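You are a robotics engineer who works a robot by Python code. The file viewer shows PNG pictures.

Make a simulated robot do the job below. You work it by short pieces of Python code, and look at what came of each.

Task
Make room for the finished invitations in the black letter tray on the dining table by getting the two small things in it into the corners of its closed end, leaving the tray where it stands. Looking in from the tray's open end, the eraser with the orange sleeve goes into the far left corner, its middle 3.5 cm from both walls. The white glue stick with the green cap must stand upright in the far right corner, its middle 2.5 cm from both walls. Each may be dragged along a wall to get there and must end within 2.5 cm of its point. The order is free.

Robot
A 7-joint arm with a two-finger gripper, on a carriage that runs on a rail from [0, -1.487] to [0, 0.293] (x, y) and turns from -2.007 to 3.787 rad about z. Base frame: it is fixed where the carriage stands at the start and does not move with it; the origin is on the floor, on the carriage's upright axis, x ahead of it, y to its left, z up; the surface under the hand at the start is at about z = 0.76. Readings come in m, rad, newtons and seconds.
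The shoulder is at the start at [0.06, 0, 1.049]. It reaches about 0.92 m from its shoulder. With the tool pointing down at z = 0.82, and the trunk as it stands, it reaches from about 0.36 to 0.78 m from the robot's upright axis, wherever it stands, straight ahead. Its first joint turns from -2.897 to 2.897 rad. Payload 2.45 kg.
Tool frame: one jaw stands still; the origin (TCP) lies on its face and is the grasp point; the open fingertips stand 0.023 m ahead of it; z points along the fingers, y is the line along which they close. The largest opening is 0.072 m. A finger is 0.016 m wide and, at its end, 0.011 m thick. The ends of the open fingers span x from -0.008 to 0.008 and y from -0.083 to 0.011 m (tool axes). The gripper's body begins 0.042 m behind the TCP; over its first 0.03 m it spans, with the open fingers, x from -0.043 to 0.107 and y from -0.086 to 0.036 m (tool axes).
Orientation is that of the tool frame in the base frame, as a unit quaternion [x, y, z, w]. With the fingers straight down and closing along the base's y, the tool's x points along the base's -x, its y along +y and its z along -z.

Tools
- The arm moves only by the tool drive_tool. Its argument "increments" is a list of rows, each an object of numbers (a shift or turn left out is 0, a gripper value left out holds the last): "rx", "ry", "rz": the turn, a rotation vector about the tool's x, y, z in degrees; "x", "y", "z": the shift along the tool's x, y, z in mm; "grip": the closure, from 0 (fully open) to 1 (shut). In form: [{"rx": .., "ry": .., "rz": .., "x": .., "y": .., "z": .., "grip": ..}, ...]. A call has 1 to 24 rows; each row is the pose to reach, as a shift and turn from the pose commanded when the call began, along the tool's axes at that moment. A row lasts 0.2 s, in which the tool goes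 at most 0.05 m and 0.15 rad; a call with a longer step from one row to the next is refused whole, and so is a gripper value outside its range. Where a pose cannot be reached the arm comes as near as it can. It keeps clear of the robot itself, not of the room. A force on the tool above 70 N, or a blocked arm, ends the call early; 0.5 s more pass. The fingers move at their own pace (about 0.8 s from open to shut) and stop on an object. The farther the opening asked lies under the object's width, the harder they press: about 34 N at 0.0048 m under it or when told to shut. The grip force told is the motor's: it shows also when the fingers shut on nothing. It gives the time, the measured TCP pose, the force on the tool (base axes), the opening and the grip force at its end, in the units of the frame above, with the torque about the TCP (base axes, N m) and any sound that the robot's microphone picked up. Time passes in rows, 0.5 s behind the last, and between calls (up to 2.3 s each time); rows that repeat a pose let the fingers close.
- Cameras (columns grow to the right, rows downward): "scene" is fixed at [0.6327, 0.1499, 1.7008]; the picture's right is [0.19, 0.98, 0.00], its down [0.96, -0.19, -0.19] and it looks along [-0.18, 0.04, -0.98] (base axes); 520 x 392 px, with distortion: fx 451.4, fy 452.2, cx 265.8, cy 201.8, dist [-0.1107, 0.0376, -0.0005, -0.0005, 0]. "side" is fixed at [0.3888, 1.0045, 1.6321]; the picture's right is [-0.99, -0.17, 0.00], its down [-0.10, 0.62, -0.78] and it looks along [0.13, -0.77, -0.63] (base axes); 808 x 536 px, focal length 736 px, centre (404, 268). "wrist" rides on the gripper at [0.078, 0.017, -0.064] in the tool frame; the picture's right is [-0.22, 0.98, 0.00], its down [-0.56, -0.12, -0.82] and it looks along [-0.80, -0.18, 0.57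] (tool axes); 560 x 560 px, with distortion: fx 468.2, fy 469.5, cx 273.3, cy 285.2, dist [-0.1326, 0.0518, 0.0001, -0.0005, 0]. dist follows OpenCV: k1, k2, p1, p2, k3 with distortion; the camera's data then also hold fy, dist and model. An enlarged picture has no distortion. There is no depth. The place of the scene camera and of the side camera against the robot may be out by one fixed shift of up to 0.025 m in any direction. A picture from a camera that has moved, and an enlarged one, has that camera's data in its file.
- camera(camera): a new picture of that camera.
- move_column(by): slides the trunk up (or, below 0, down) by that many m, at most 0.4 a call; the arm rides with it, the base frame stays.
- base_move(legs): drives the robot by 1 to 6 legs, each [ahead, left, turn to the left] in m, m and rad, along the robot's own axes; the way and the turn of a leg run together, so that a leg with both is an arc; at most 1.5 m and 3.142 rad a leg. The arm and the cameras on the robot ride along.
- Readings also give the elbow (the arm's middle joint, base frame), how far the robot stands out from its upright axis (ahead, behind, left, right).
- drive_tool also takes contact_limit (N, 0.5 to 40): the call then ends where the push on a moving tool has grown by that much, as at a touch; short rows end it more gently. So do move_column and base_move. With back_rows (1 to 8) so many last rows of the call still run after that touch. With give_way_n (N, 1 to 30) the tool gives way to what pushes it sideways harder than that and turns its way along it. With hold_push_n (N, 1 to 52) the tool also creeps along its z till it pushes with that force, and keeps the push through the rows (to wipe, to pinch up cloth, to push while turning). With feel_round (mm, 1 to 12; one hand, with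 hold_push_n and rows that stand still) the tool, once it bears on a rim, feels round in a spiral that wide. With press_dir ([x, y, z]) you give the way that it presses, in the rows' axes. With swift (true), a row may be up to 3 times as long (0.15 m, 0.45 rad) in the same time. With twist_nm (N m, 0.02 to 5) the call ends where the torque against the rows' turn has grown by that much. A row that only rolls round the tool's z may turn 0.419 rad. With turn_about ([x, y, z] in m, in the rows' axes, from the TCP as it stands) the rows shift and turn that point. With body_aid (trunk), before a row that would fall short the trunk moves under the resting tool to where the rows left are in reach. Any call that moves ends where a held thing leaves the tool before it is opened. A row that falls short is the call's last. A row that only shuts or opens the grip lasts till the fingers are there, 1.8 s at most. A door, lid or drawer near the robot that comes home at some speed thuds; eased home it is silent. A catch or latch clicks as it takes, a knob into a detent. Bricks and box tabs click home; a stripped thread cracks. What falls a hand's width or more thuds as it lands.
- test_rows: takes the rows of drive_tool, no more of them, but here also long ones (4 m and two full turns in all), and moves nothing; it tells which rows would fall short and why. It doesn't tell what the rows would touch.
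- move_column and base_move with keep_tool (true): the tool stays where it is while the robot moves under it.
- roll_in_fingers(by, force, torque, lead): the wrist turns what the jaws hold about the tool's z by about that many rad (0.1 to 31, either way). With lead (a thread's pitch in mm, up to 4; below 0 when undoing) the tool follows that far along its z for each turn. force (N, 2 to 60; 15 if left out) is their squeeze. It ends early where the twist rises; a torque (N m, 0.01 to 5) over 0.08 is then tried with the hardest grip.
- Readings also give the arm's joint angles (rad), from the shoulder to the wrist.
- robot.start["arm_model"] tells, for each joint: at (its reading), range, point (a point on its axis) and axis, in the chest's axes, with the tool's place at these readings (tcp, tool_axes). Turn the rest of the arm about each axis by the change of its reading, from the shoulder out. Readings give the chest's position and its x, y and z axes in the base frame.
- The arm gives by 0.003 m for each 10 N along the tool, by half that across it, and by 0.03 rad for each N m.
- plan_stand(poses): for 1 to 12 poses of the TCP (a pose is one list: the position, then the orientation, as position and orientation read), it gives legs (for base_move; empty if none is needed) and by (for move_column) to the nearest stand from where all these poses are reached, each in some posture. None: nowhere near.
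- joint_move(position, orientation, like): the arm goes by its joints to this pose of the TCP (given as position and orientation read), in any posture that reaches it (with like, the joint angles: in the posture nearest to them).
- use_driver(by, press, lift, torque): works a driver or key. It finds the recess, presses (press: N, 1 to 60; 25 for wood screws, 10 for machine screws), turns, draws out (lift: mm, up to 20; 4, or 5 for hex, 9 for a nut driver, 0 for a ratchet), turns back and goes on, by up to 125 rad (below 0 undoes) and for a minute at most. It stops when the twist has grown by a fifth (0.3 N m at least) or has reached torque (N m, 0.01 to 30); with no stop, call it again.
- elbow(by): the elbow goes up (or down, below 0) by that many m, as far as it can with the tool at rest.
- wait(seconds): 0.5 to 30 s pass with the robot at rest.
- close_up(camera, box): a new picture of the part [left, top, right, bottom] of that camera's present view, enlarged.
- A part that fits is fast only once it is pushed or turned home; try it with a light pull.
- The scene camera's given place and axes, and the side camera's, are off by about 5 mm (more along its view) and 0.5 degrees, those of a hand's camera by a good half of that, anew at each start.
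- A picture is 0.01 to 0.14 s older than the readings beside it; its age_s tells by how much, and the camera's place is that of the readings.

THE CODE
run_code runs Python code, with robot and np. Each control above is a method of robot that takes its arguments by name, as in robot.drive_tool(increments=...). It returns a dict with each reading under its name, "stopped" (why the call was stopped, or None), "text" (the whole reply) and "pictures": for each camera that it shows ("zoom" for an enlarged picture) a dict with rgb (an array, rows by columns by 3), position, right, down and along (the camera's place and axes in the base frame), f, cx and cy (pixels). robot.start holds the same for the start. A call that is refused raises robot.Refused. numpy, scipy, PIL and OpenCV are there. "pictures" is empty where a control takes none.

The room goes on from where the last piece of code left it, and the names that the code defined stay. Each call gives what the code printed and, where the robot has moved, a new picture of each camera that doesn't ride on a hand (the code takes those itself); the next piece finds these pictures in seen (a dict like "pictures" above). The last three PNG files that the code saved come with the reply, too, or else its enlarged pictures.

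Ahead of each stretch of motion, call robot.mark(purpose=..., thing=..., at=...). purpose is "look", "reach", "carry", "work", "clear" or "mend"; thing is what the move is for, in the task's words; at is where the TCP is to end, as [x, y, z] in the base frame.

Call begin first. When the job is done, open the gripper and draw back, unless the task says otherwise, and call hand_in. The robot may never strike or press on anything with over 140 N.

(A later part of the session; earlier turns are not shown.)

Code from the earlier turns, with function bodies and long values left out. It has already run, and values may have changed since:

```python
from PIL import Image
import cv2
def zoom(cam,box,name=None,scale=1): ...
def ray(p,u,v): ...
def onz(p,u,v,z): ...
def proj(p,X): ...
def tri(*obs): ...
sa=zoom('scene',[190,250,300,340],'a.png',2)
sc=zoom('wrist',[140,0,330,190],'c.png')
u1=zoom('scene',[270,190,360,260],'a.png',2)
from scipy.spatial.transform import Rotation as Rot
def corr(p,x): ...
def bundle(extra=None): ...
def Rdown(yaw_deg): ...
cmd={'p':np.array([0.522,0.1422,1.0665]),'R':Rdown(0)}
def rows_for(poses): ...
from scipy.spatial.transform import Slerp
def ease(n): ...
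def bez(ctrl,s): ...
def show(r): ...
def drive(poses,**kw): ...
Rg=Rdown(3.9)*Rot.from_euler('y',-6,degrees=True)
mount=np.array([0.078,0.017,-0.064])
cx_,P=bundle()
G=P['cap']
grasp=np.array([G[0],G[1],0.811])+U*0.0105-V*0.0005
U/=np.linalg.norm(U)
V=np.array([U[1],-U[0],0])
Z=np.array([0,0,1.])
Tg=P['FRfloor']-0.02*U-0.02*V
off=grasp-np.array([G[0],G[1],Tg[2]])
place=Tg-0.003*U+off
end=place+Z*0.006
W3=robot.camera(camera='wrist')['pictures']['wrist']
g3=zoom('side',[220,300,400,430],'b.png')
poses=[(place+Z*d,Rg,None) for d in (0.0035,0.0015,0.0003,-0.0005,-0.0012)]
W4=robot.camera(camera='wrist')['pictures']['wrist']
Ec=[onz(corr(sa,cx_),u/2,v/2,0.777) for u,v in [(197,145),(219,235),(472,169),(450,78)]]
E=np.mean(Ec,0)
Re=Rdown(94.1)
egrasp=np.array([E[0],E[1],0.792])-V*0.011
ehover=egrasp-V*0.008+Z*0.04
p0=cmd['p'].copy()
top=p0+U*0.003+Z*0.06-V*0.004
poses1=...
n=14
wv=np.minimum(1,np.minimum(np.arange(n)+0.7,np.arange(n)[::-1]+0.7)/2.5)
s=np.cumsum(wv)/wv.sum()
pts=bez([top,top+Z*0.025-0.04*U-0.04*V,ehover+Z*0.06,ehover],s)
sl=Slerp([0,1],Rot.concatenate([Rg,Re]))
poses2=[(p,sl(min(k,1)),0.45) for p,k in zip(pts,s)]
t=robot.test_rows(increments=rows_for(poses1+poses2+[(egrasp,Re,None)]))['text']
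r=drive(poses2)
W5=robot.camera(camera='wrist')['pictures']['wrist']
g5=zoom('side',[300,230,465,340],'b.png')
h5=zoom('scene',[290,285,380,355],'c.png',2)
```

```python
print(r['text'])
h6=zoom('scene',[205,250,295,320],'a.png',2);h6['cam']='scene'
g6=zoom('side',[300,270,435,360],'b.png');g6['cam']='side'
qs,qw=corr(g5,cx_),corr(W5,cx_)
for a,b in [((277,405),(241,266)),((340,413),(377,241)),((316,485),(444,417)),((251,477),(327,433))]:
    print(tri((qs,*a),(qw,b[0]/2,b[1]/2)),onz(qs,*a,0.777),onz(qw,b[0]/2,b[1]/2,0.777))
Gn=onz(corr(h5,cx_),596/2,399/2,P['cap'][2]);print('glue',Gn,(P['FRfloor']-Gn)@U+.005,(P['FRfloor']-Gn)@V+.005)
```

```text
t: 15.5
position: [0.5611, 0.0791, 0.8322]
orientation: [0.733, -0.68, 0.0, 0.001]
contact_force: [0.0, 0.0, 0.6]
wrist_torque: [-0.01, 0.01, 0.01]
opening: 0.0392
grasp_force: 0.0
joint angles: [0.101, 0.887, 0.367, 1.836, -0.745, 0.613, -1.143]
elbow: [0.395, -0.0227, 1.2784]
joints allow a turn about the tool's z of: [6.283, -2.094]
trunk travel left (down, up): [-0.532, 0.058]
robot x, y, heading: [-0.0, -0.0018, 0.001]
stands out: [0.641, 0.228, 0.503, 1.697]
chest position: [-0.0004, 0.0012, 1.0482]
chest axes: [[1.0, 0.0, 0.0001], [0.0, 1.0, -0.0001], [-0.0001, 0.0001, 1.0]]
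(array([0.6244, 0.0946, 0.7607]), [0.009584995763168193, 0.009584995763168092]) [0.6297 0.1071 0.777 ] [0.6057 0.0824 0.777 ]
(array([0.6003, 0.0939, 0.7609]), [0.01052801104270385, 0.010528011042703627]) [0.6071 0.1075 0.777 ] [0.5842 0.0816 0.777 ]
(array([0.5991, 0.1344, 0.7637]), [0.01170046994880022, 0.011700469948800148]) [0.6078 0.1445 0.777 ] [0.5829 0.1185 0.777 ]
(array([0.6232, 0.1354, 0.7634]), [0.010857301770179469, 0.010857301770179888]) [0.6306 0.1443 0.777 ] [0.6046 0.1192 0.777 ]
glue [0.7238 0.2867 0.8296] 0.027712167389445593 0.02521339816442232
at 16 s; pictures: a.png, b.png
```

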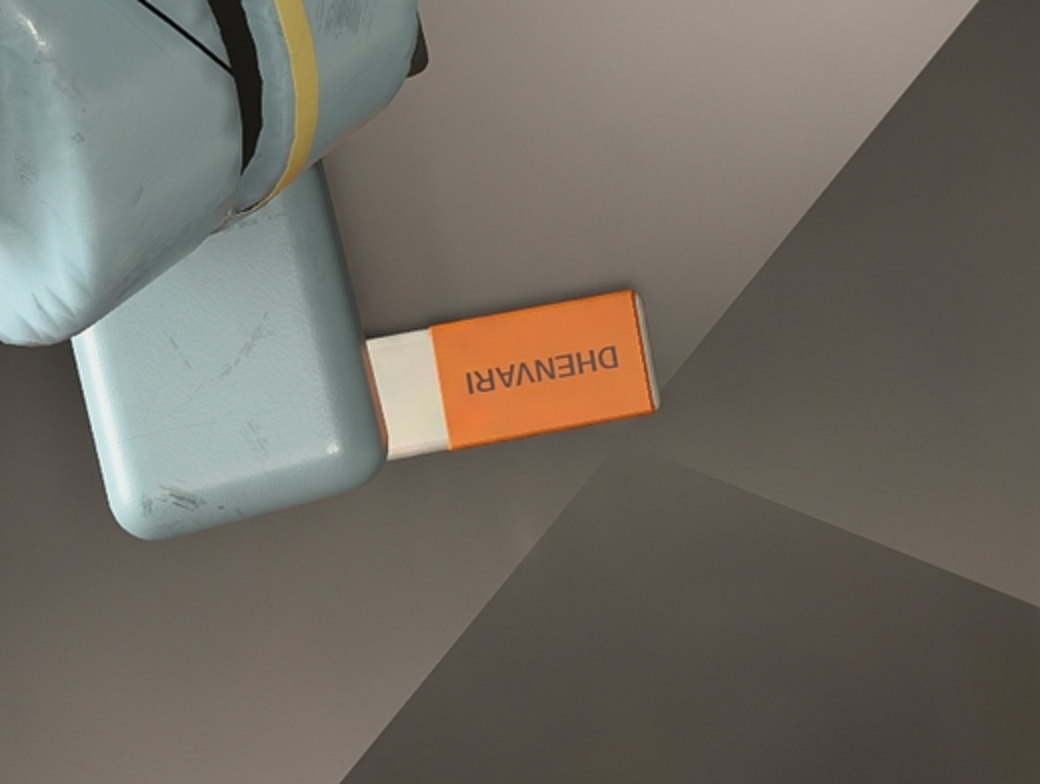

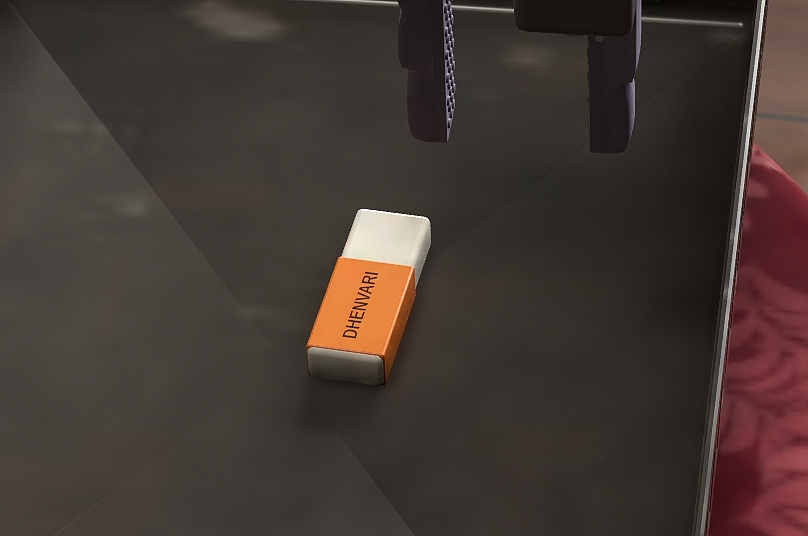

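```python
W6=robot.camera(camera='wrist')['pictures']['wrist'];W6['cam']='wrist'
Image.fromarray(W6['rgb']).resize((1120,1120),Image.BICUBIC).save('a.png')
g7=zoom('side',[300,270,435,360],'b.png');g7['cam']='side'
print(np.abs(g7['rgb'].astype(int)-g6['rgb']).max())
qs,qh=corr(g6,cx_),corr(h6,cx_)
S=[]
for a,b in [((338,257),(450,448)),((414,266),(429,325)),((385,355),(631,291)),((306,345),(651,409))]:
    X,e=tri((qs,*a),(qh,b[0]/2,b[1]/2));S.append(X)
    print(X,e,2*proj(corr(W6,cx_),X))
FLf=onz(corr(u1,cx_),572/2,277/2,0.767);print(FLf,2*proj(corr(W6,cx_),FLf))
```

```text
6
[0.6309 0.1108 0.7799] [0.0020491300286485745, 0.0020491300286485594] [169.1182 429.4375]
[0.6086 0.1108 0.7797] [0.0019762567051079417, 0.0019762567051078758] [287.4669 414.0343]
[0.6093 0.148  0.7796] [0.0020126998905602204, 0.002012699890560276] [351.1032 543.0889]
[0.6312 0.1479 0.7801] [0.0014598619026593904, 0.0014598619026593871] [249.624  554.3295]
[0.5089 0.2946 0.767 ] [794.631  751.9439]
at 16 s; pictures: a.png, b.png
```

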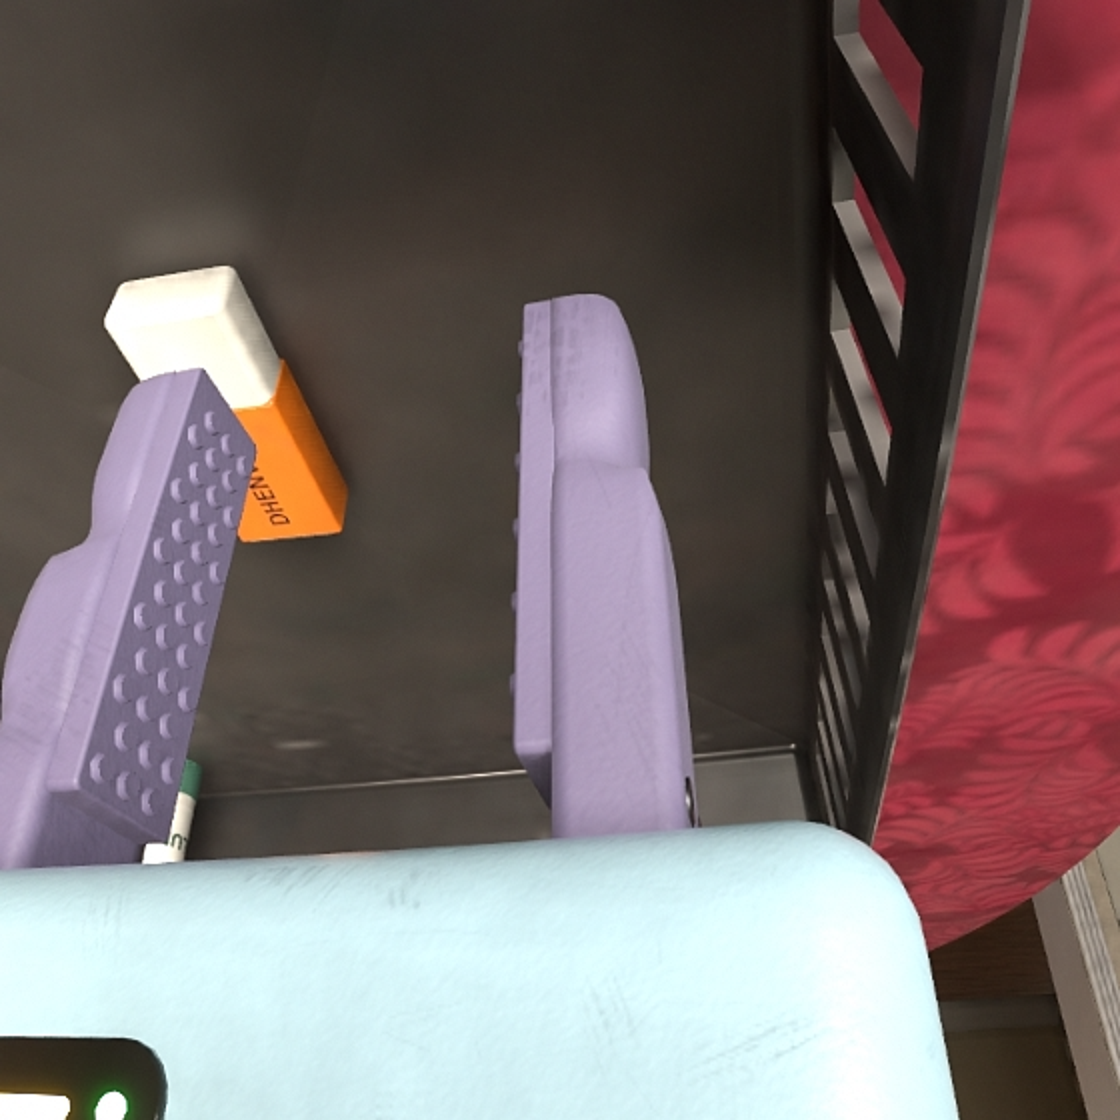

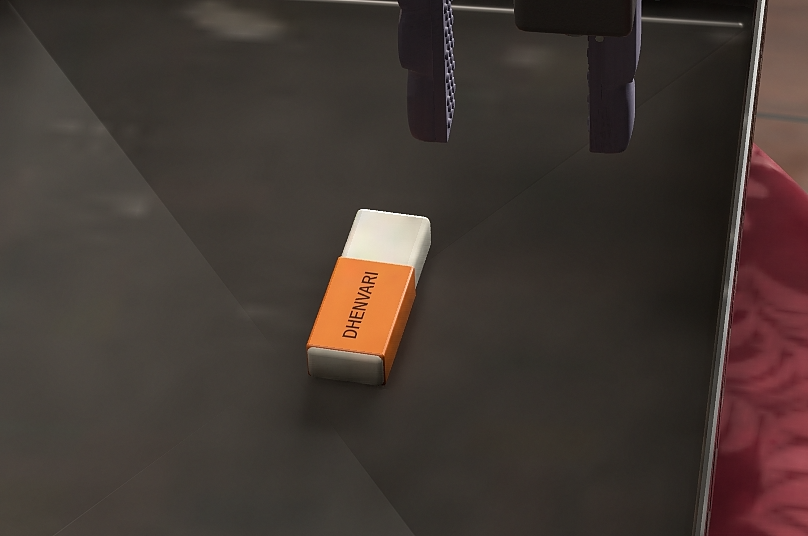

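```python
qw=corr(W6,cx_)
print('centre',onz(qh,619/2,447/2,0.767),onz(corr(sa,cx_),641/2,342/2,0.767),onz(corr(sc,cx_),478,158,0.767),(FLf+P['NRfloor'])/2)
for a,b,c in [((414,266),(429,325),(273,402)),((385,355),(631,291),(341,531)),((306,345),(651,409),(240,541))]:
    for z in (0.777,0.779):
        print(onz(qs,*a,z),onz(qh,b[0]/2,b[1]/2,z),onz(qw,c[0]/2,c[1]/2,z))
    print('  ',tri((qs,*a),(qh,b[0]/2,b[1]/2),(qw,c[0]/2,c[1]/2)))
print('bottom',onz(qw,283/2,359/2,0.767),onz(qw,347/2,490/2,0.767))
def orange_rect(p,z):
    hsv=cv2.cvtColor(p['rgb'],cv2.COLOR_RGB2HSV)
    m=((hsv[...,0]>6)&(hsv[...,0]<20)&(hsv[...,1]>140)&(hsv[...,2]>140)).astype(np.uint8)
    c=max(cv2.findContours(m,cv2.RETR_EXTERNAL,cv2.CHAIN_APPROX_NONE)[0],key=cv2.contourArea)[:,0]
    q=corr(p,cx_); X=np.array([onz(q,u+.5,v+.5,z)[:2] for u,v in c])
    return cv2.minAreaRect((X*1000).astype(np.float32))
print(orange_rect(sa,0.778),orange_rect(h6,0.778))
print(h6['f'],h6['cx'],h6['cy'])
tcp5=np.array([0.5614,0.0788,0.8318])
print('finger',proj(qs,tcp5+Re.apply([-.008,0,.023])),proj(qs,tcp5+Re.apply([-.008,-.0392,.023])))
```

```text
centre [0.6383 0.1412 0.767 ] [0.6374 0.1415 0.767 ] [0.6385 0.1441 0.767 ] [0.6367 0.1416 0.767 ]
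[0.6074 0.1074 0.777 ] [0.6105 0.1112 0.777 ] [0.6115 0.1101 0.777 ]
[0.6069 0.1095 0.779 ] [0.6105 0.1113 0.779 ] [0.6104 0.1083 0.779 ]
   (array([0.6094, 0.1097, 0.7784]), [0.002506732038228571, 0.0018947585192111778, 0.001578682596595245])
[0.608  0.1447 0.777 ] [0.6112 0.1485 0.777 ] [0.6115 0.1471 0.777 ]
[0.6075 0.1468 0.779 ] [0.6112 0.1486 0.779 ] [0.6104 0.1446 0.779 ]
   (array([0.61  , 0.1469, 0.778 ]), [0.0024765209902238416, 0.001994492938074213, 0.001339494311803467])
[0.6307 0.1444 0.777 ] [0.6326 0.1483 0.777 ] [0.6336 0.1471 0.777 ]
[0.6301 0.1464 0.779 ] [0.6326 0.1483 0.779 ] [0.6321 0.1446 0.779 ]
   (array([0.6319, 0.1467, 0.7783]), [0.0018691528645243993, 0.0017320572937985581, 0.001317603045435099])
bottom [0.6112 0.1093 0.767 ] [0.6111 0.1461 0.767 ]
((580.9637451171875, 88.60432434082031), (22.353595733642578, 37.387489318847656), 3.9865734577178955) ((622.0643920898438, 130.140869140625), (37.51542663574219, 22.430431365966797), 89.92852020263672)
2492.1 347.9 -266.3
finger [586.2965 152.7207] [449.0583 144.4371]
at 16 s; pictures: none, as the robot has not moved
```

```python
cmd['p']=np.array([0.5616,0.0786,0.8319])
Re2=Rdown(89.7)
egrasp=np.array([0.6102,0.1195,0.7922])
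end=egrasp+np.array([-0.007,0,0.017])
s=ease(5)
pts=bez([cmd['p'],end+Z*0.02,end],s)
sl=Slerp([0,1],Rot.concatenate([cmd['R'],Re2]))
robot.mark(purpose='reach',thing='eraser with the orange sleeve',at=list(map(float,egrasp)))
r=drive([(p,sl(k),0.45) for p,k in zip(pts,s)])
W7=robot.camera(camera='wrist')['pictures']['wrist'];W7['cam']='wrist'
im=cv2.resize(W7['rgb'],None,fx=2,fy=2,interpolation=cv2.INTER_CUBIC)
for X in [(0.6105,0.1095,0.778),(0.6108,0.1467,0.778),(0.6328,0.1467,0.778),(0.6325,0.1095,0.778)]:
    uv=2*proj(corr(W7,cx_),X);print(uv);cv2.circle(im,tuple(int(a) for a in uv),3,(0,0,255),-1)
Image.fromarray(im).save('a.png')
g8=zoom('side',[300,270,435,360],'b.png');g8['cam']='side'
print(W7['position']-Re2.apply(mount))
```

```text
{'stopped': None, 't': 17.2, 'position': [0.6042, 0.1188, 0.8086], 'orientation': [-0.705, 0.709, 0.001, -0.002], 'contact_force': [-0.2, 0.1, 0.0], 'opening': 0.0392, 'grasp_force': 0.2, 'joint angles': [0.016, 1.004, 0.356, 1.625, -0.723, 0.717, -1.115]}
cmd [0.6032 0.1195 0.8092] [-0.7053  0.709  -0.     -0.    ]
[459.2032 261.9145]
[530.7524 464.9448]
[391.9482 487.1016]
[289.8959 297.7806]
[0.604  0.1182 0.8099]
at 17 s; pictures: scene, side, a.png, b.png
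```

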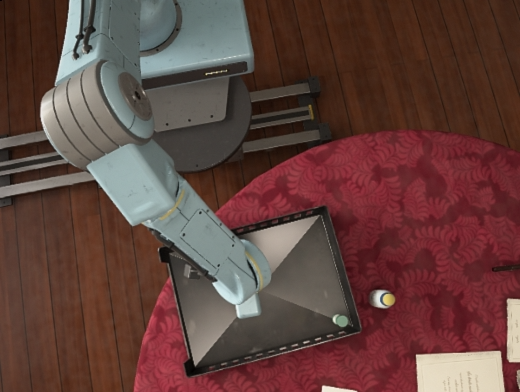

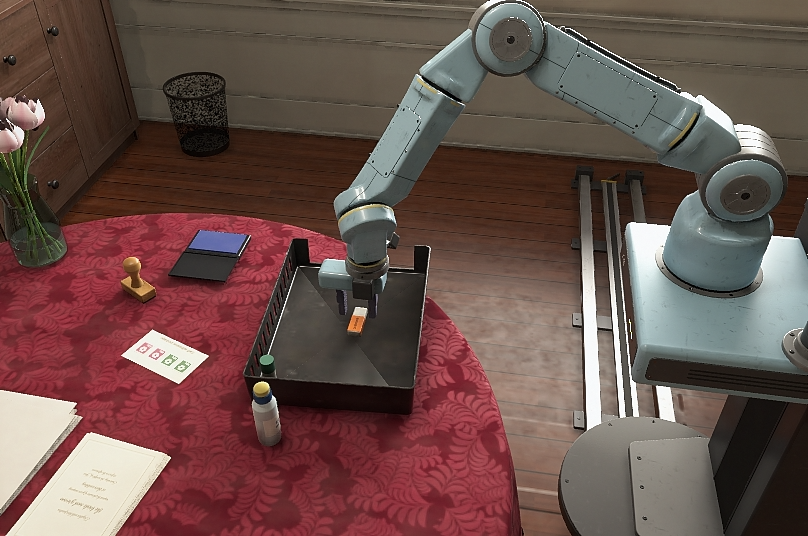

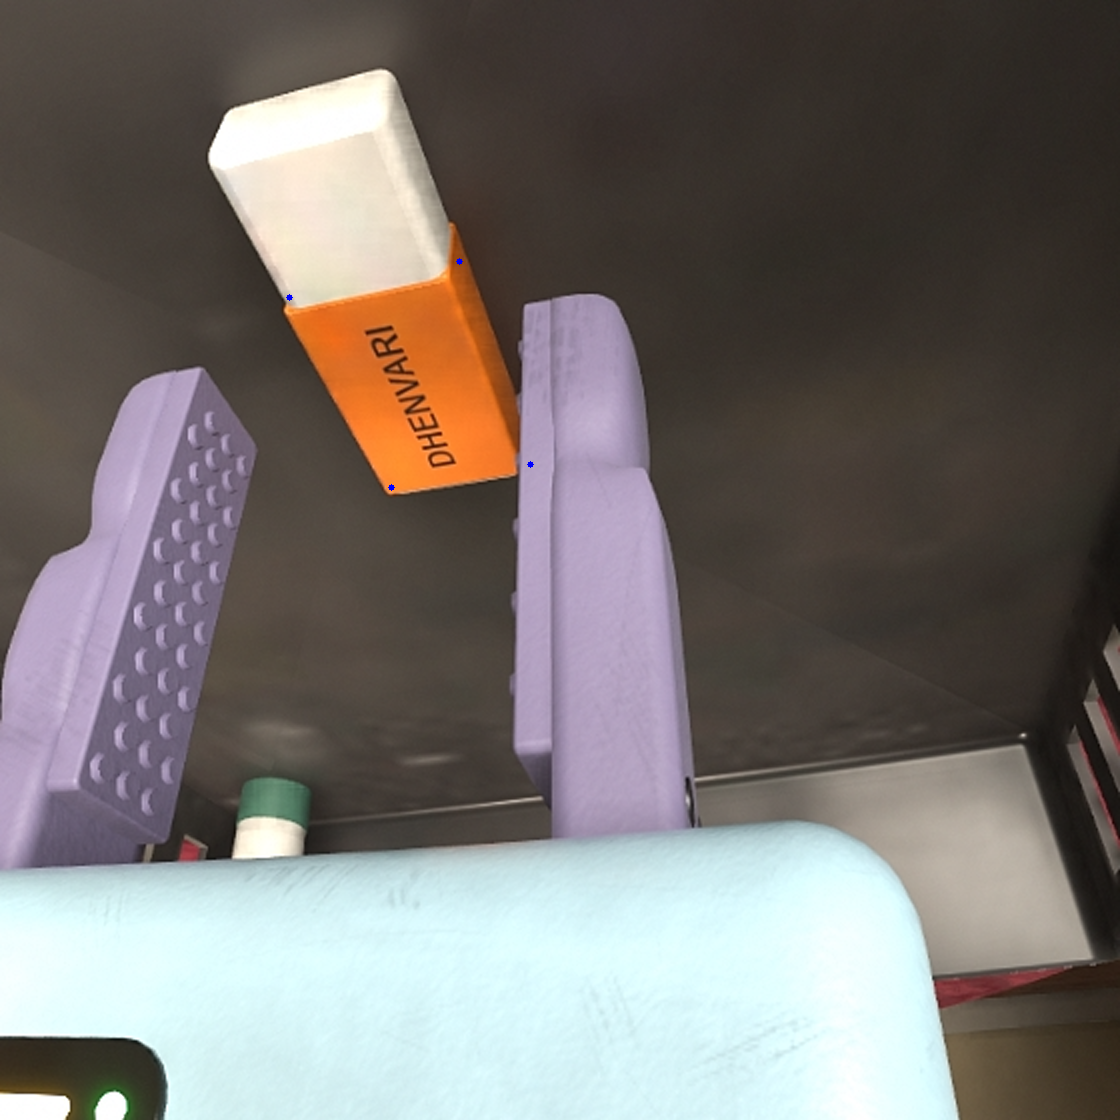

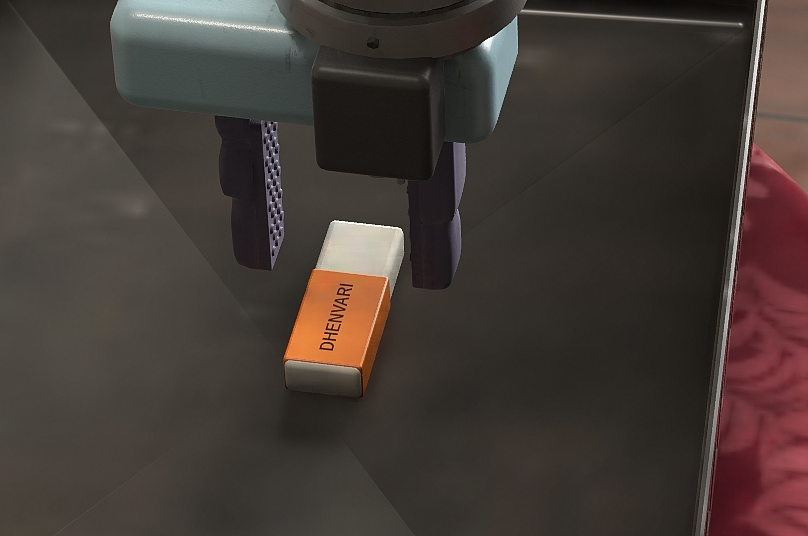

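```python
W8=robot.camera(camera='wrist')['pictures']['wrist'];W8['cam']='wrist'
g9=zoom('side',[300,270,435,360],'b.png');g9['cam']='side'
print(np.abs(g9['rgb'].astype(int)-g8['rgb']).mean(),np.abs(W8['rgb'].astype(int)-W7['rgb']).mean())
for p in (g8,g9,W7,W8): print(orange_rect(p,0.778),p['age_s'])
qs,qw=corr(g8,cx_),corr(W7,cx_)
for a,c in [((389,278),(448,274)),((313,269),(285,311)),((284,359),(389,494))]:
    print(tri((qs,*a),(qw,c[0]/2,c[1]/2)),onz(qs,*a,0.778),onz(qw,c[0]/2,c[1]/2,0.778))
print('bottom',onz(qw,453/2,223/2,0.767))
print('FL',onz(qw,1024/2,735/2,0.768),FLf)
Image.fromarray(W8['rgb']).resize((1120,1120),Image.BICUBIC).save('a.png')
```

```text
0.8001938020294567 2.923609693877551
((624.3057861328125, 133.25149536132812), (22.378433227539062, 37.493656158447266), 0.3449047803878784) 0.048
((624.2431030273438, 133.30511474609375), (22.370882034301758, 37.467018127441406), 0.12478184700012207) 0.048
((621.8878784179688, 126.38990020751953), (43.93881607055664, 24.497817993164062), 89.97245025634766) 0.043
((622.0125122070312, 126.34272766113281), (44.11900329589844, 24.451831817626953), 89.57706451416016) 0.043
(array([0.6133, 0.1124, 0.7759]), [0.0003789625445055057, 0.0003789625445054841]) [0.6132 0.1145 0.778 ] [0.6123 0.1109 0.778 ]
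(array([0.6354, 0.1126, 0.7762]), [0.0004366223825256979, 0.0004366223825256072]) [0.6354 0.1144 0.778 ] [0.634  0.1113 0.778 ]
(array([0.6353, 0.1503, 0.7762]), [0.0004473928060645254, 0.0004473928060647896]) [0.6352 0.1519 0.778 ] [0.6338 0.1482 0.778 ]
bottom [0.6125 0.1111 0.767 ]
FL [0.51   0.2913 0.768 ] [0.5089 0.2946 0.767 ]
at 17 s; pictures: b.png, a.png
```

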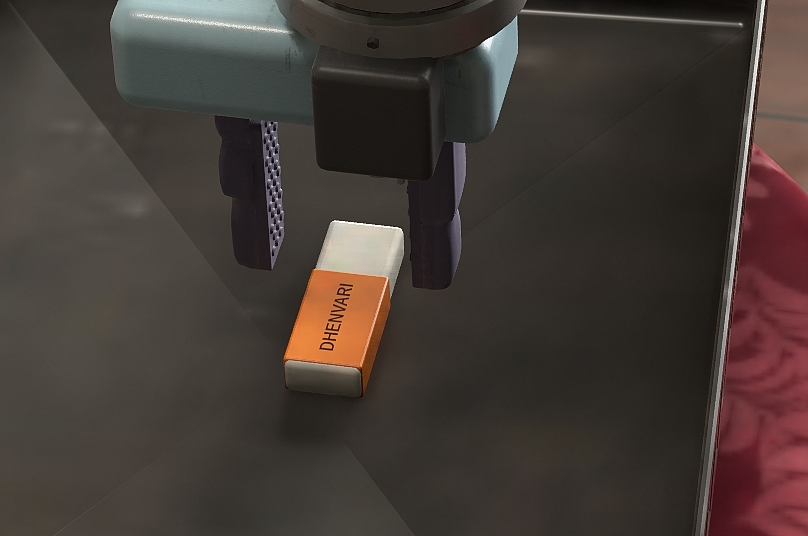

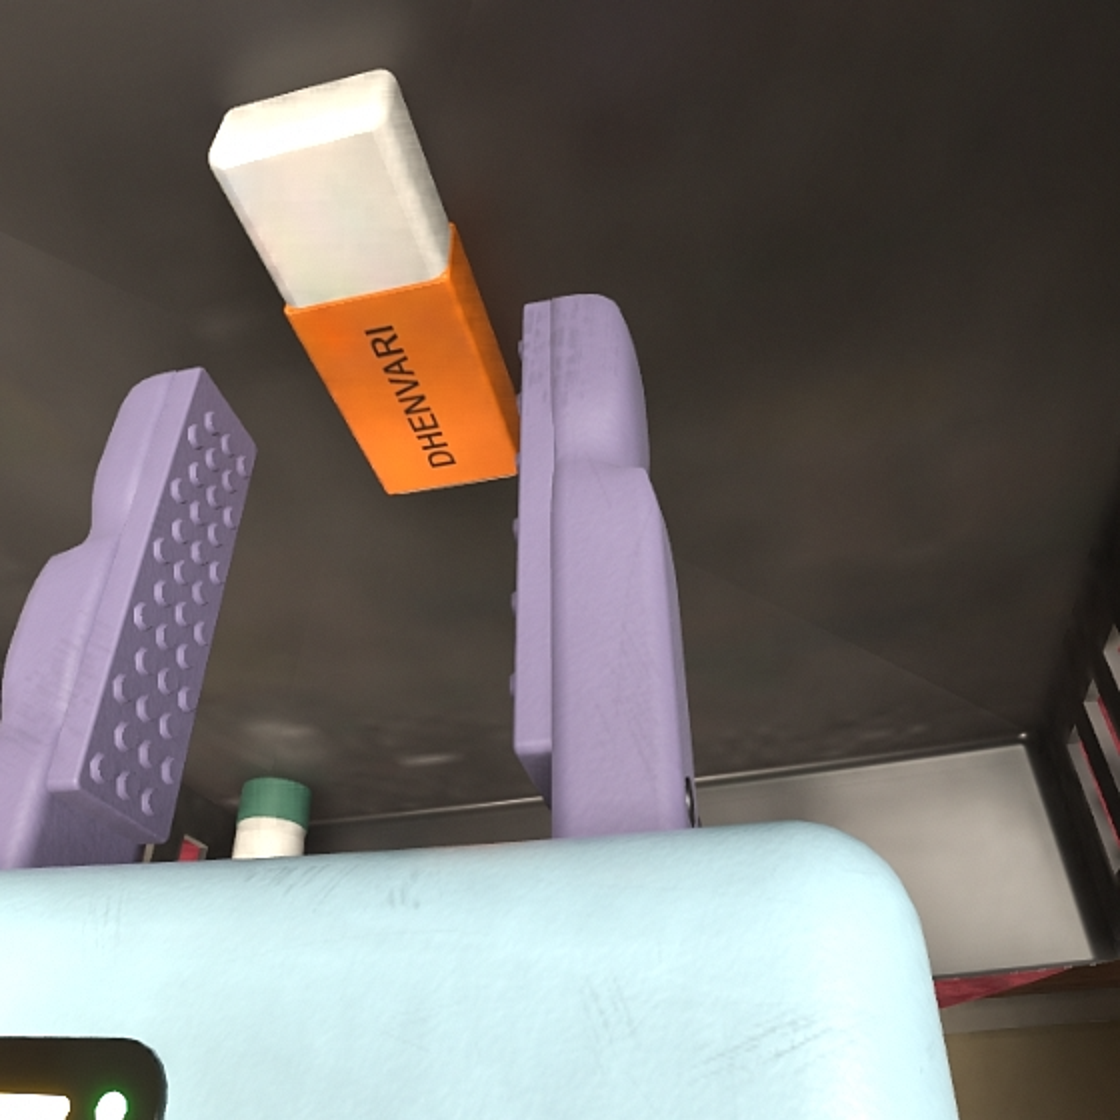

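```python
cmd['p']=np.array([0.6038,0.1188,0.8092])
E=np.array([0.6243,0.121,0.767])
egrasp=np.array([0.6128,0.1215,0.7912])
s=ease(4)
pts=bez([cmd['p'],egrasp+np.array([-0.007,0,0.002]),egrasp],s)
robot.mark(purpose='reach',thing='eraser with the orange sleeve',at=list(map(float,egrasp)))
r=drive([(p,Re2,g) for p,g in zip(pts,[0.45,0.45,0.5,0.58])]+[(egrasp,Re2,0.75)])
W9=robot.camera(camera='wrist')['pictures']['wrist'];W9['cam']='wrist'
Image.fromarray(W9['rgb']).resize((1120,1120),Image.BICUBIC).save('a.png')
g10=zoom('side',[300,270,435,360],'b.png');g10['cam']='side'
```

```text
{'stopped': None, 't': 19.0, 'position': [0.6155, 0.1183, 0.7917], 'orientation': [-0.705, 0.709, 0.001, -0.002], 'contact_force': [-0.7, 0.1, -0.8], 'opening': 0.0207, 'grasp_force': 21.6, 'joint angles': [0.007, 1.052, 0.349, 1.571, -0.728, 0.719, -1.122]}
cmd [0.6128 0.1215 0.7912] [-0.7053  0.709   0.      0.    ]
at 19 s; pictures: scene, side, a.png, b.png
```

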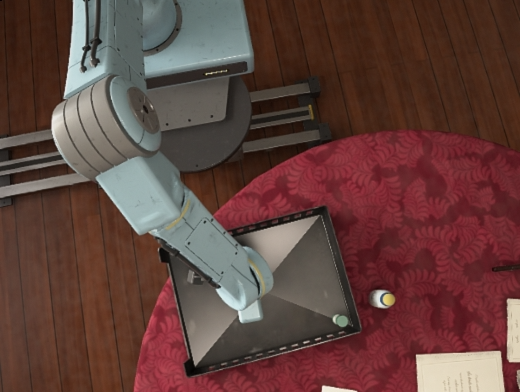

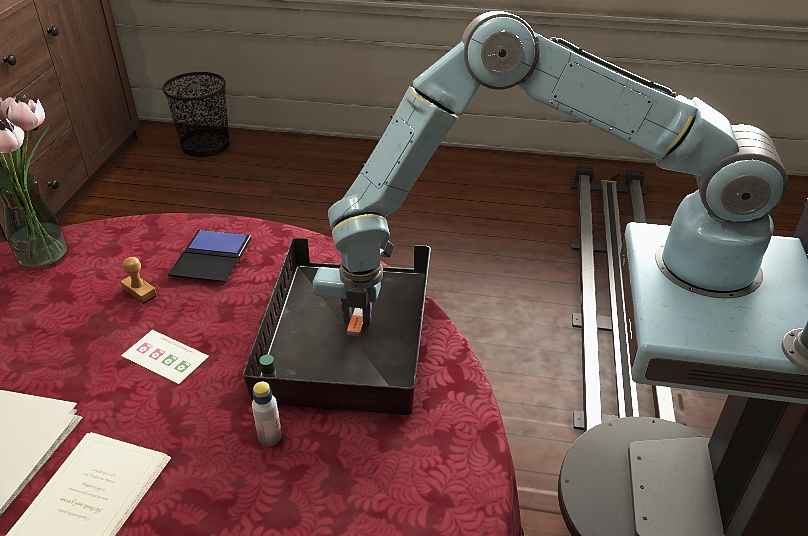

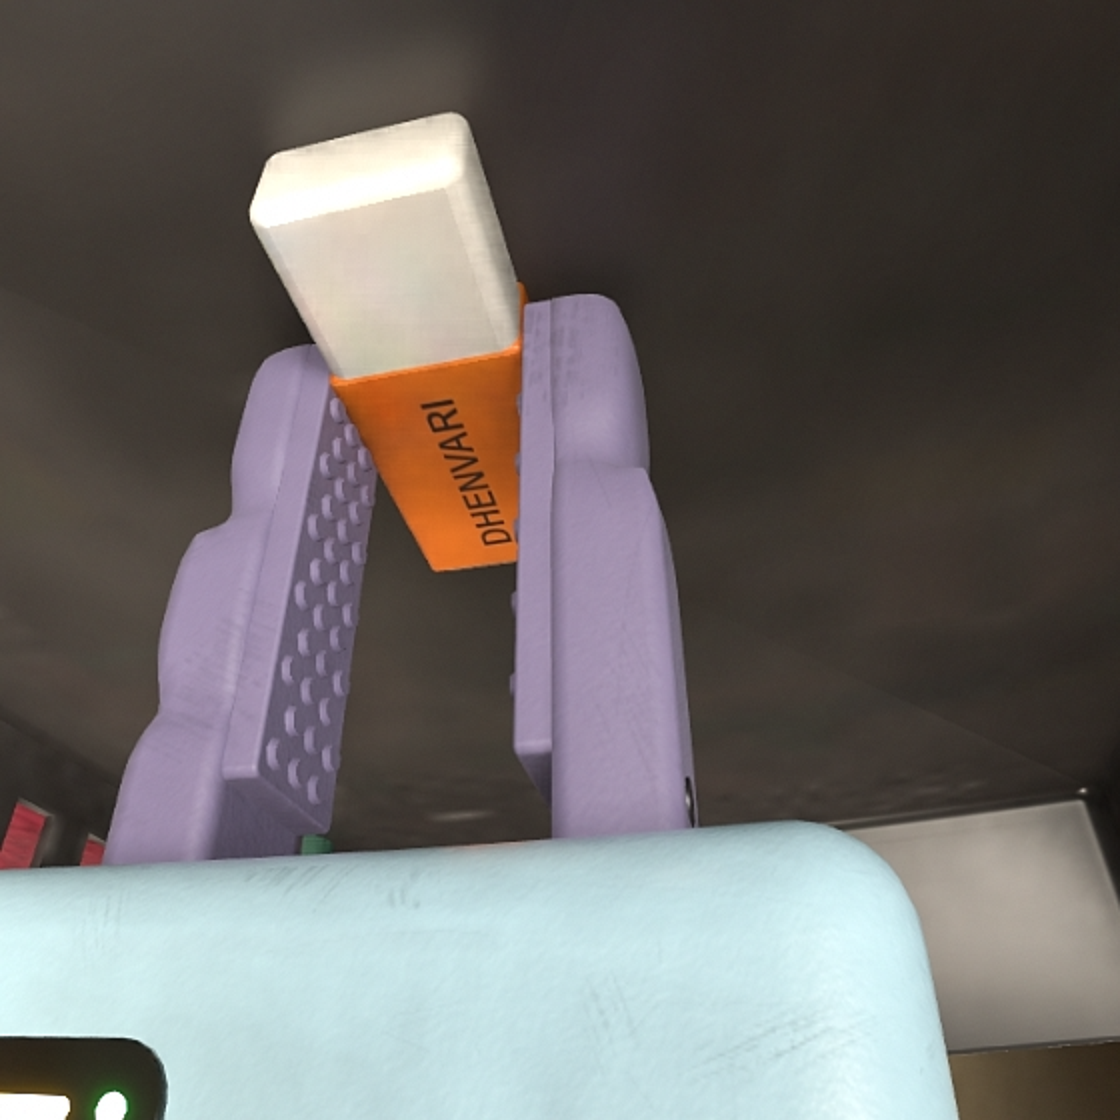

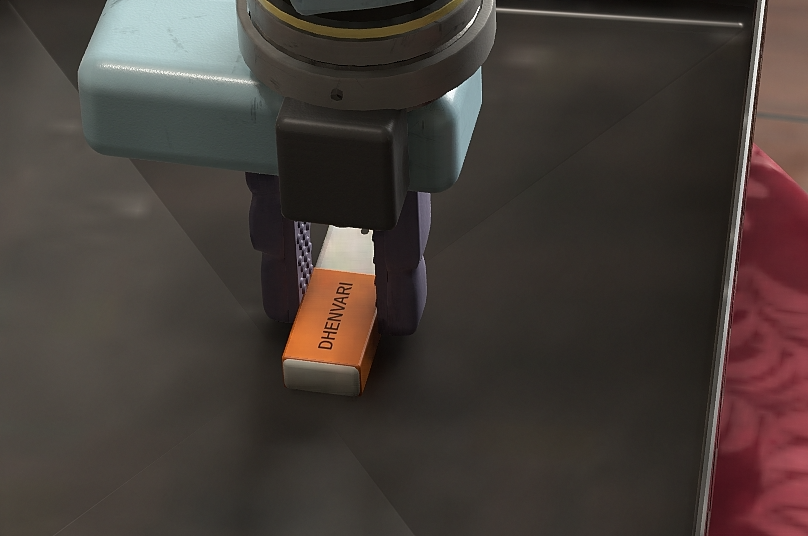

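```python
print(W9['position']-Re2.apply(mount))
cmd['p']=np.array([0.6136,0.1206,0.7912])
Te=FLf-0.03*U+0.03*V
Re3=Rdown(93.9)
eplace=Te-0.003*U-0.011*V; eplace[2]=0.7912
end=eplace+Z*0.007
s=ease(10)
pts=bez([cmd['p'],cmd['p']+Z*0.035,end+Z*0.025-0.008*U+0.004*V,end],s)
sl=Slerp([0,1],Rot.concatenate([cmd['R'],Re3]))
poses=[(p,sl(k),None) for p,k in zip(pts,s)]
t=robot.test_rows(increments=rows_for(poses+[(eplace,Re3,None)]))['text'];print(t,Te,eplace)
assert 'every row' in t
robot.mark(purpose='carry',thing='eraser with the orange sleeve',at=list(map(float,eplace)))
r=drive(poses)
W10=robot.camera(camera='wrist')['pictures']['wrist'];W10['cam']='wrist'
Image.fromarray(W10['rgb']).resize((1120,1120),Image.BICUBIC).save('a.png')
g11=zoom('side',[300,300,480,420],'b.png');g11['cam']='side'
print(2*proj(corr(W10,cx_),FLf),W10['position']-Re3.apply(mount))
```

```text
[0.6143 0.1198 0.7918]
every row is in reach [0.5409 0.2668 0.767 ] [0.5301 0.263  0.7912]
{'stopped': None, 't': 21.3, 'position': [0.5304, 0.2632, 0.7982], 'orientation': [0.729, -0.685, 0.0, -0.001], 'contact_force': [-0.1, 0.3, -0.3], 'opening': 0.0207, 'grasp_force': 22.0, 'joint angles': [-0.288, 0.993, 0.33, 1.696, -0.71, 0.632, -0.843]}
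cmd [0.5301 0.263  0.7982] [-0.7308  0.6826  0.      0.    ]
[719.4894 449.5842] [0.5315 0.2632 0.7996]
at 21 s; pictures: scene, side, a.png, b.png
```

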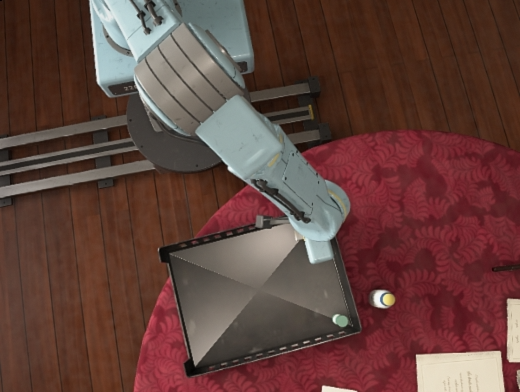

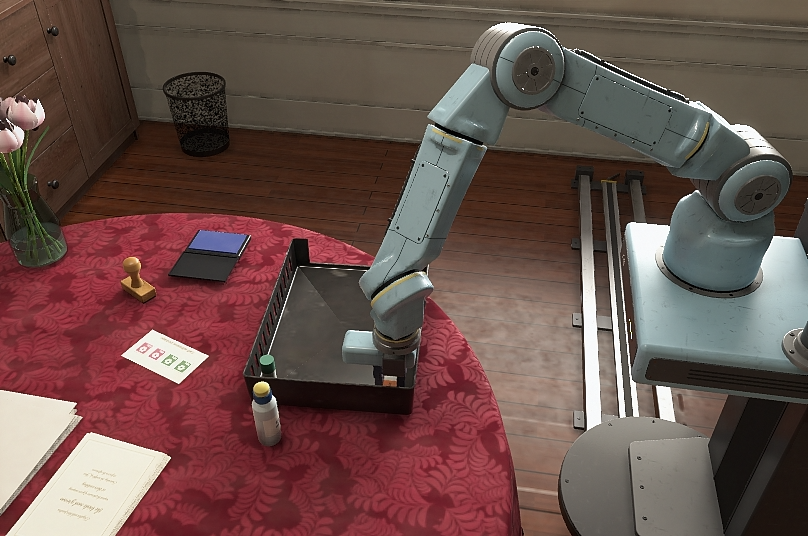

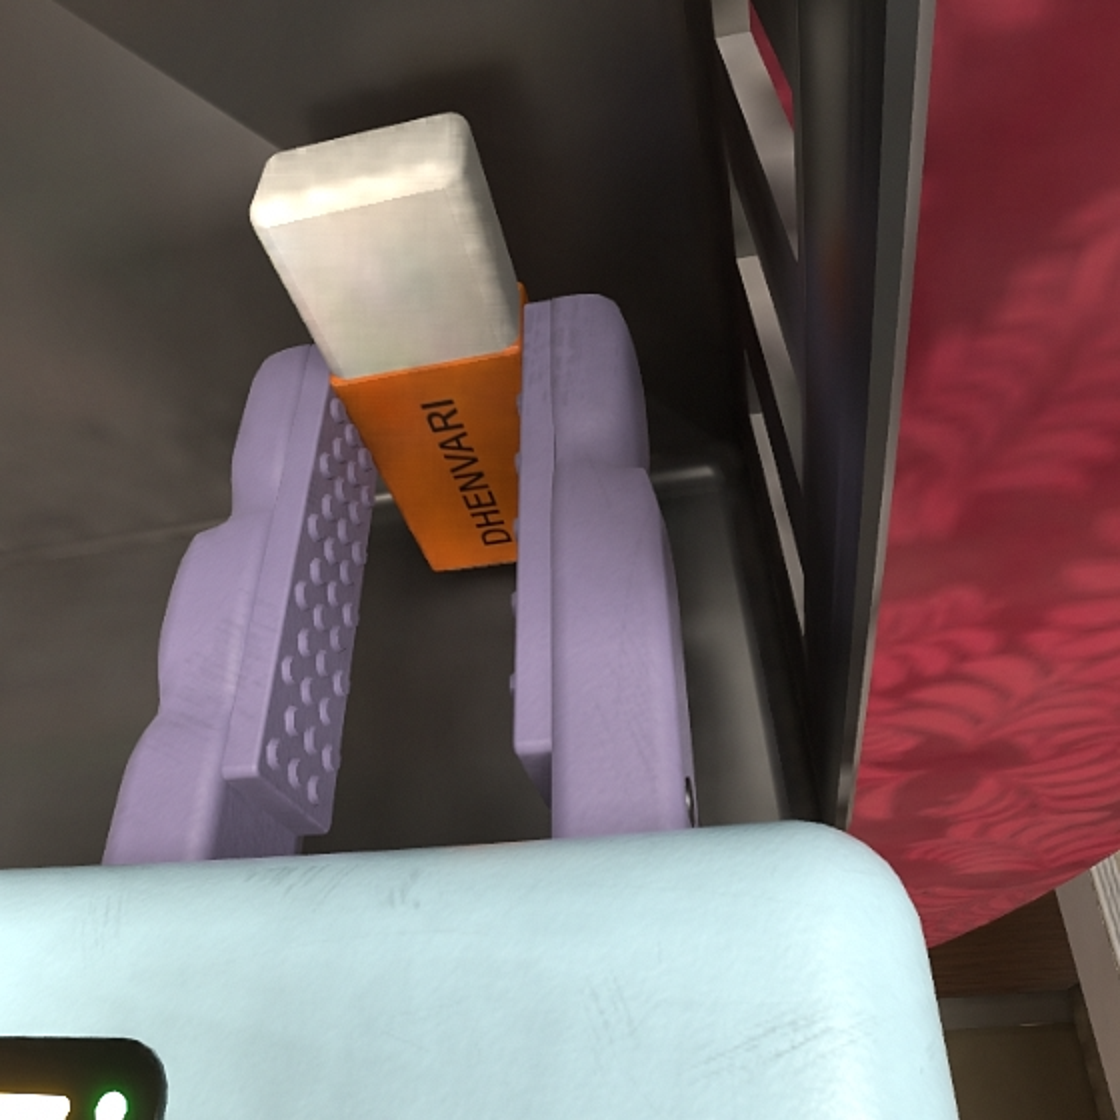

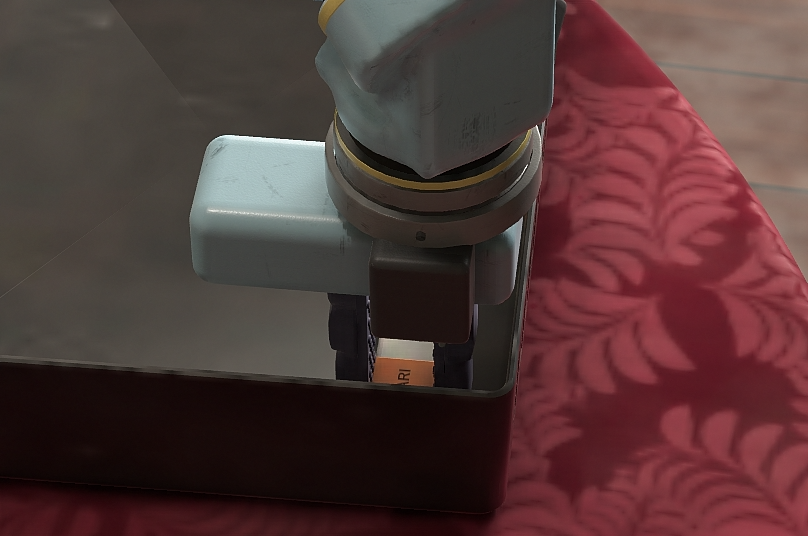

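```python
robot.mark(purpose='carry',thing='eraser with the orange sleeve',at=list(map(float,eplace)))
r=drive([(eplace+Z*d,Re3,None) for d in (0.004,0.0017,0.0003,-0.0006,-0.0014)],contact_limit=2.0)
W11=robot.camera(camera='wrist')['pictures']['wrist'];W11['cam']='wrist'
Image.fromarray(W11['rgb']).save('a.png')
```

```text
t: 22.8
position: [0.5298, 0.2617, 0.7909]
orientation: [0.729, -0.685, 0.0, -0.001]
contact_force: [0.4, -0.9, 0.2]
wrist_torque: [-0.01, 0.0, 0.01]
opening: 0.0207
grasp_force: 22.5
joint angles: [-0.291, 1.005, 0.321, 1.696, -0.714, 0.614, -0.833]
elbow: [0.4043, 0.1164, 1.2342]
joints allow a turn about the tool's z of: [5.585, -2.443]
trunk travel left (down, up): [-0.532, 0.058]
robot x, y, heading: [-0.0, -0.0018, 0.001]
stands out: [0.61, 0.228, 0.503, 1.697]
chest position: [-0.0003, 0.0011, 1.0482]
chest axes: [[1.0, 0.0, 0.0], [0.0, 1.0, 0.0], [0.0, 0.0, 1.0]]
stopped in row 5: the force on the tool changed by as much as was asked; the commanded pose now lies on the row's line, as far along as the tool got
{'stopped': "stopped in row 5: the force on the tool changed by as much as was asked; the commanded pose now lies on the row's line, as far along as the tool got", 't': 22.8, 'position': [0.5298, 0.2617, 0.7909], 'orientation': [0.729, -0.685, 0.0, -0.001], 'contact_force': [0.4, -0.9, 0.2], 'opening': 0.0207, 'grasp_force': 22.5, 'joint angles': [-0.291, 1.005, 0.321, 1.696, -0.714, 0.614, -0.833]}
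cmd [0.5298 0.2617 0.7909] [ 0.7288 -0.6848  0.     -0.001 ]
at 23 s; pictures: scene, side, a.png
```

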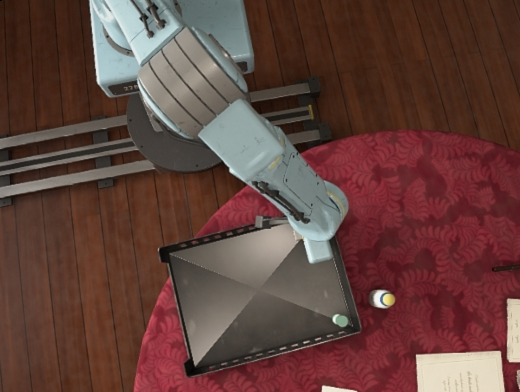

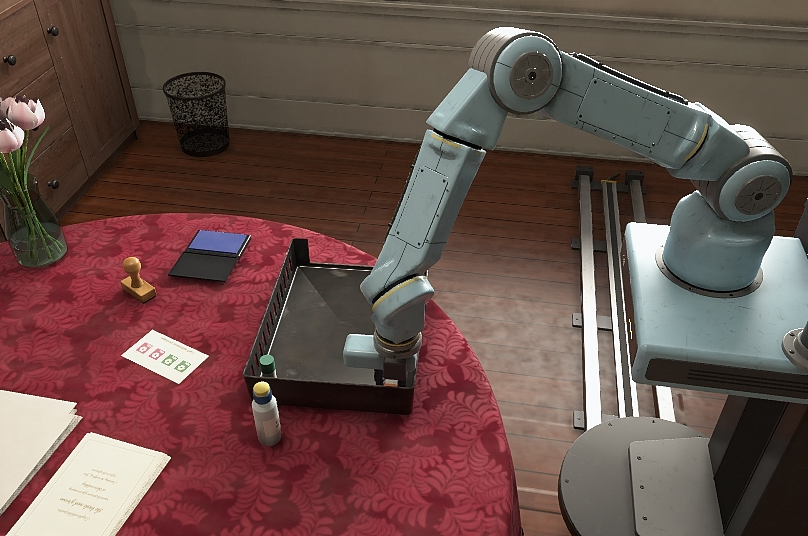

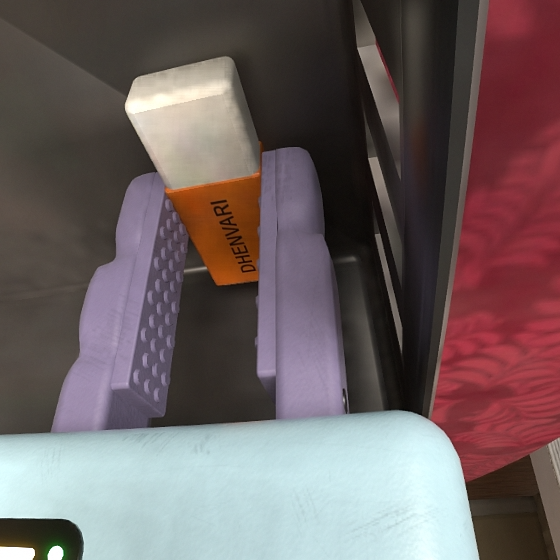

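```python
cmd['p']=eplace-Z*0.0008; cmd['R']=Re3
p0=cmd['p'].copy(); p1=p0-V*0.0025+Z*0.002; end=np.array([0.50,0.15,0.99])
s=ease(10)
pts=bez([p1,p1+Z*0.10,p1+Z*0.17,end],s)
poses=[(p0,Re3,0.5),(p1,Re3,0.45)]+[(p,Re3,max(0,0.45*(1-1.6*k))) for p,k in zip(pts,s)]
t=robot.test_rows(increments=rows_for(poses))['text'];print(t); assert 'every row' in t
robot.mark(purpose='clear',thing='eraser with the orange sleeve',at=list(map(float,end)))
r=drive(poses)
f1=zoom('scene',[270,190,360,260],'a.png',2);f1['cam']='scene'
f2=zoom('scene',[290,285,380,355],'b.png',2);f2['cam']='scene'
print(orange_rect(f1,0.777))
```

```text
every row is in reach
{'stopped': None, 't': 25.9, 'position': [0.4997, 0.1483, 0.9876], 'orientation': [0.729, -0.685, -0.001, -0.002], 'contact_force': [0.0, -0.3, 0.5], 'opening': 0.0716, 'grasp_force': 0.1, 'joint angles': [0.052, 0.531, 0.501, 1.941, -0.588, 0.878, -1.211]}
cmd [0.5  0.15 0.99] [-0.7308  0.6826  0.      0.    ]
((540.5106811523438, 273.947998046875), (22.156877517700195, 37.35509490966797), 3.6954548358917236)
at 26 s; pictures: scene, side, a.png, b.png
```

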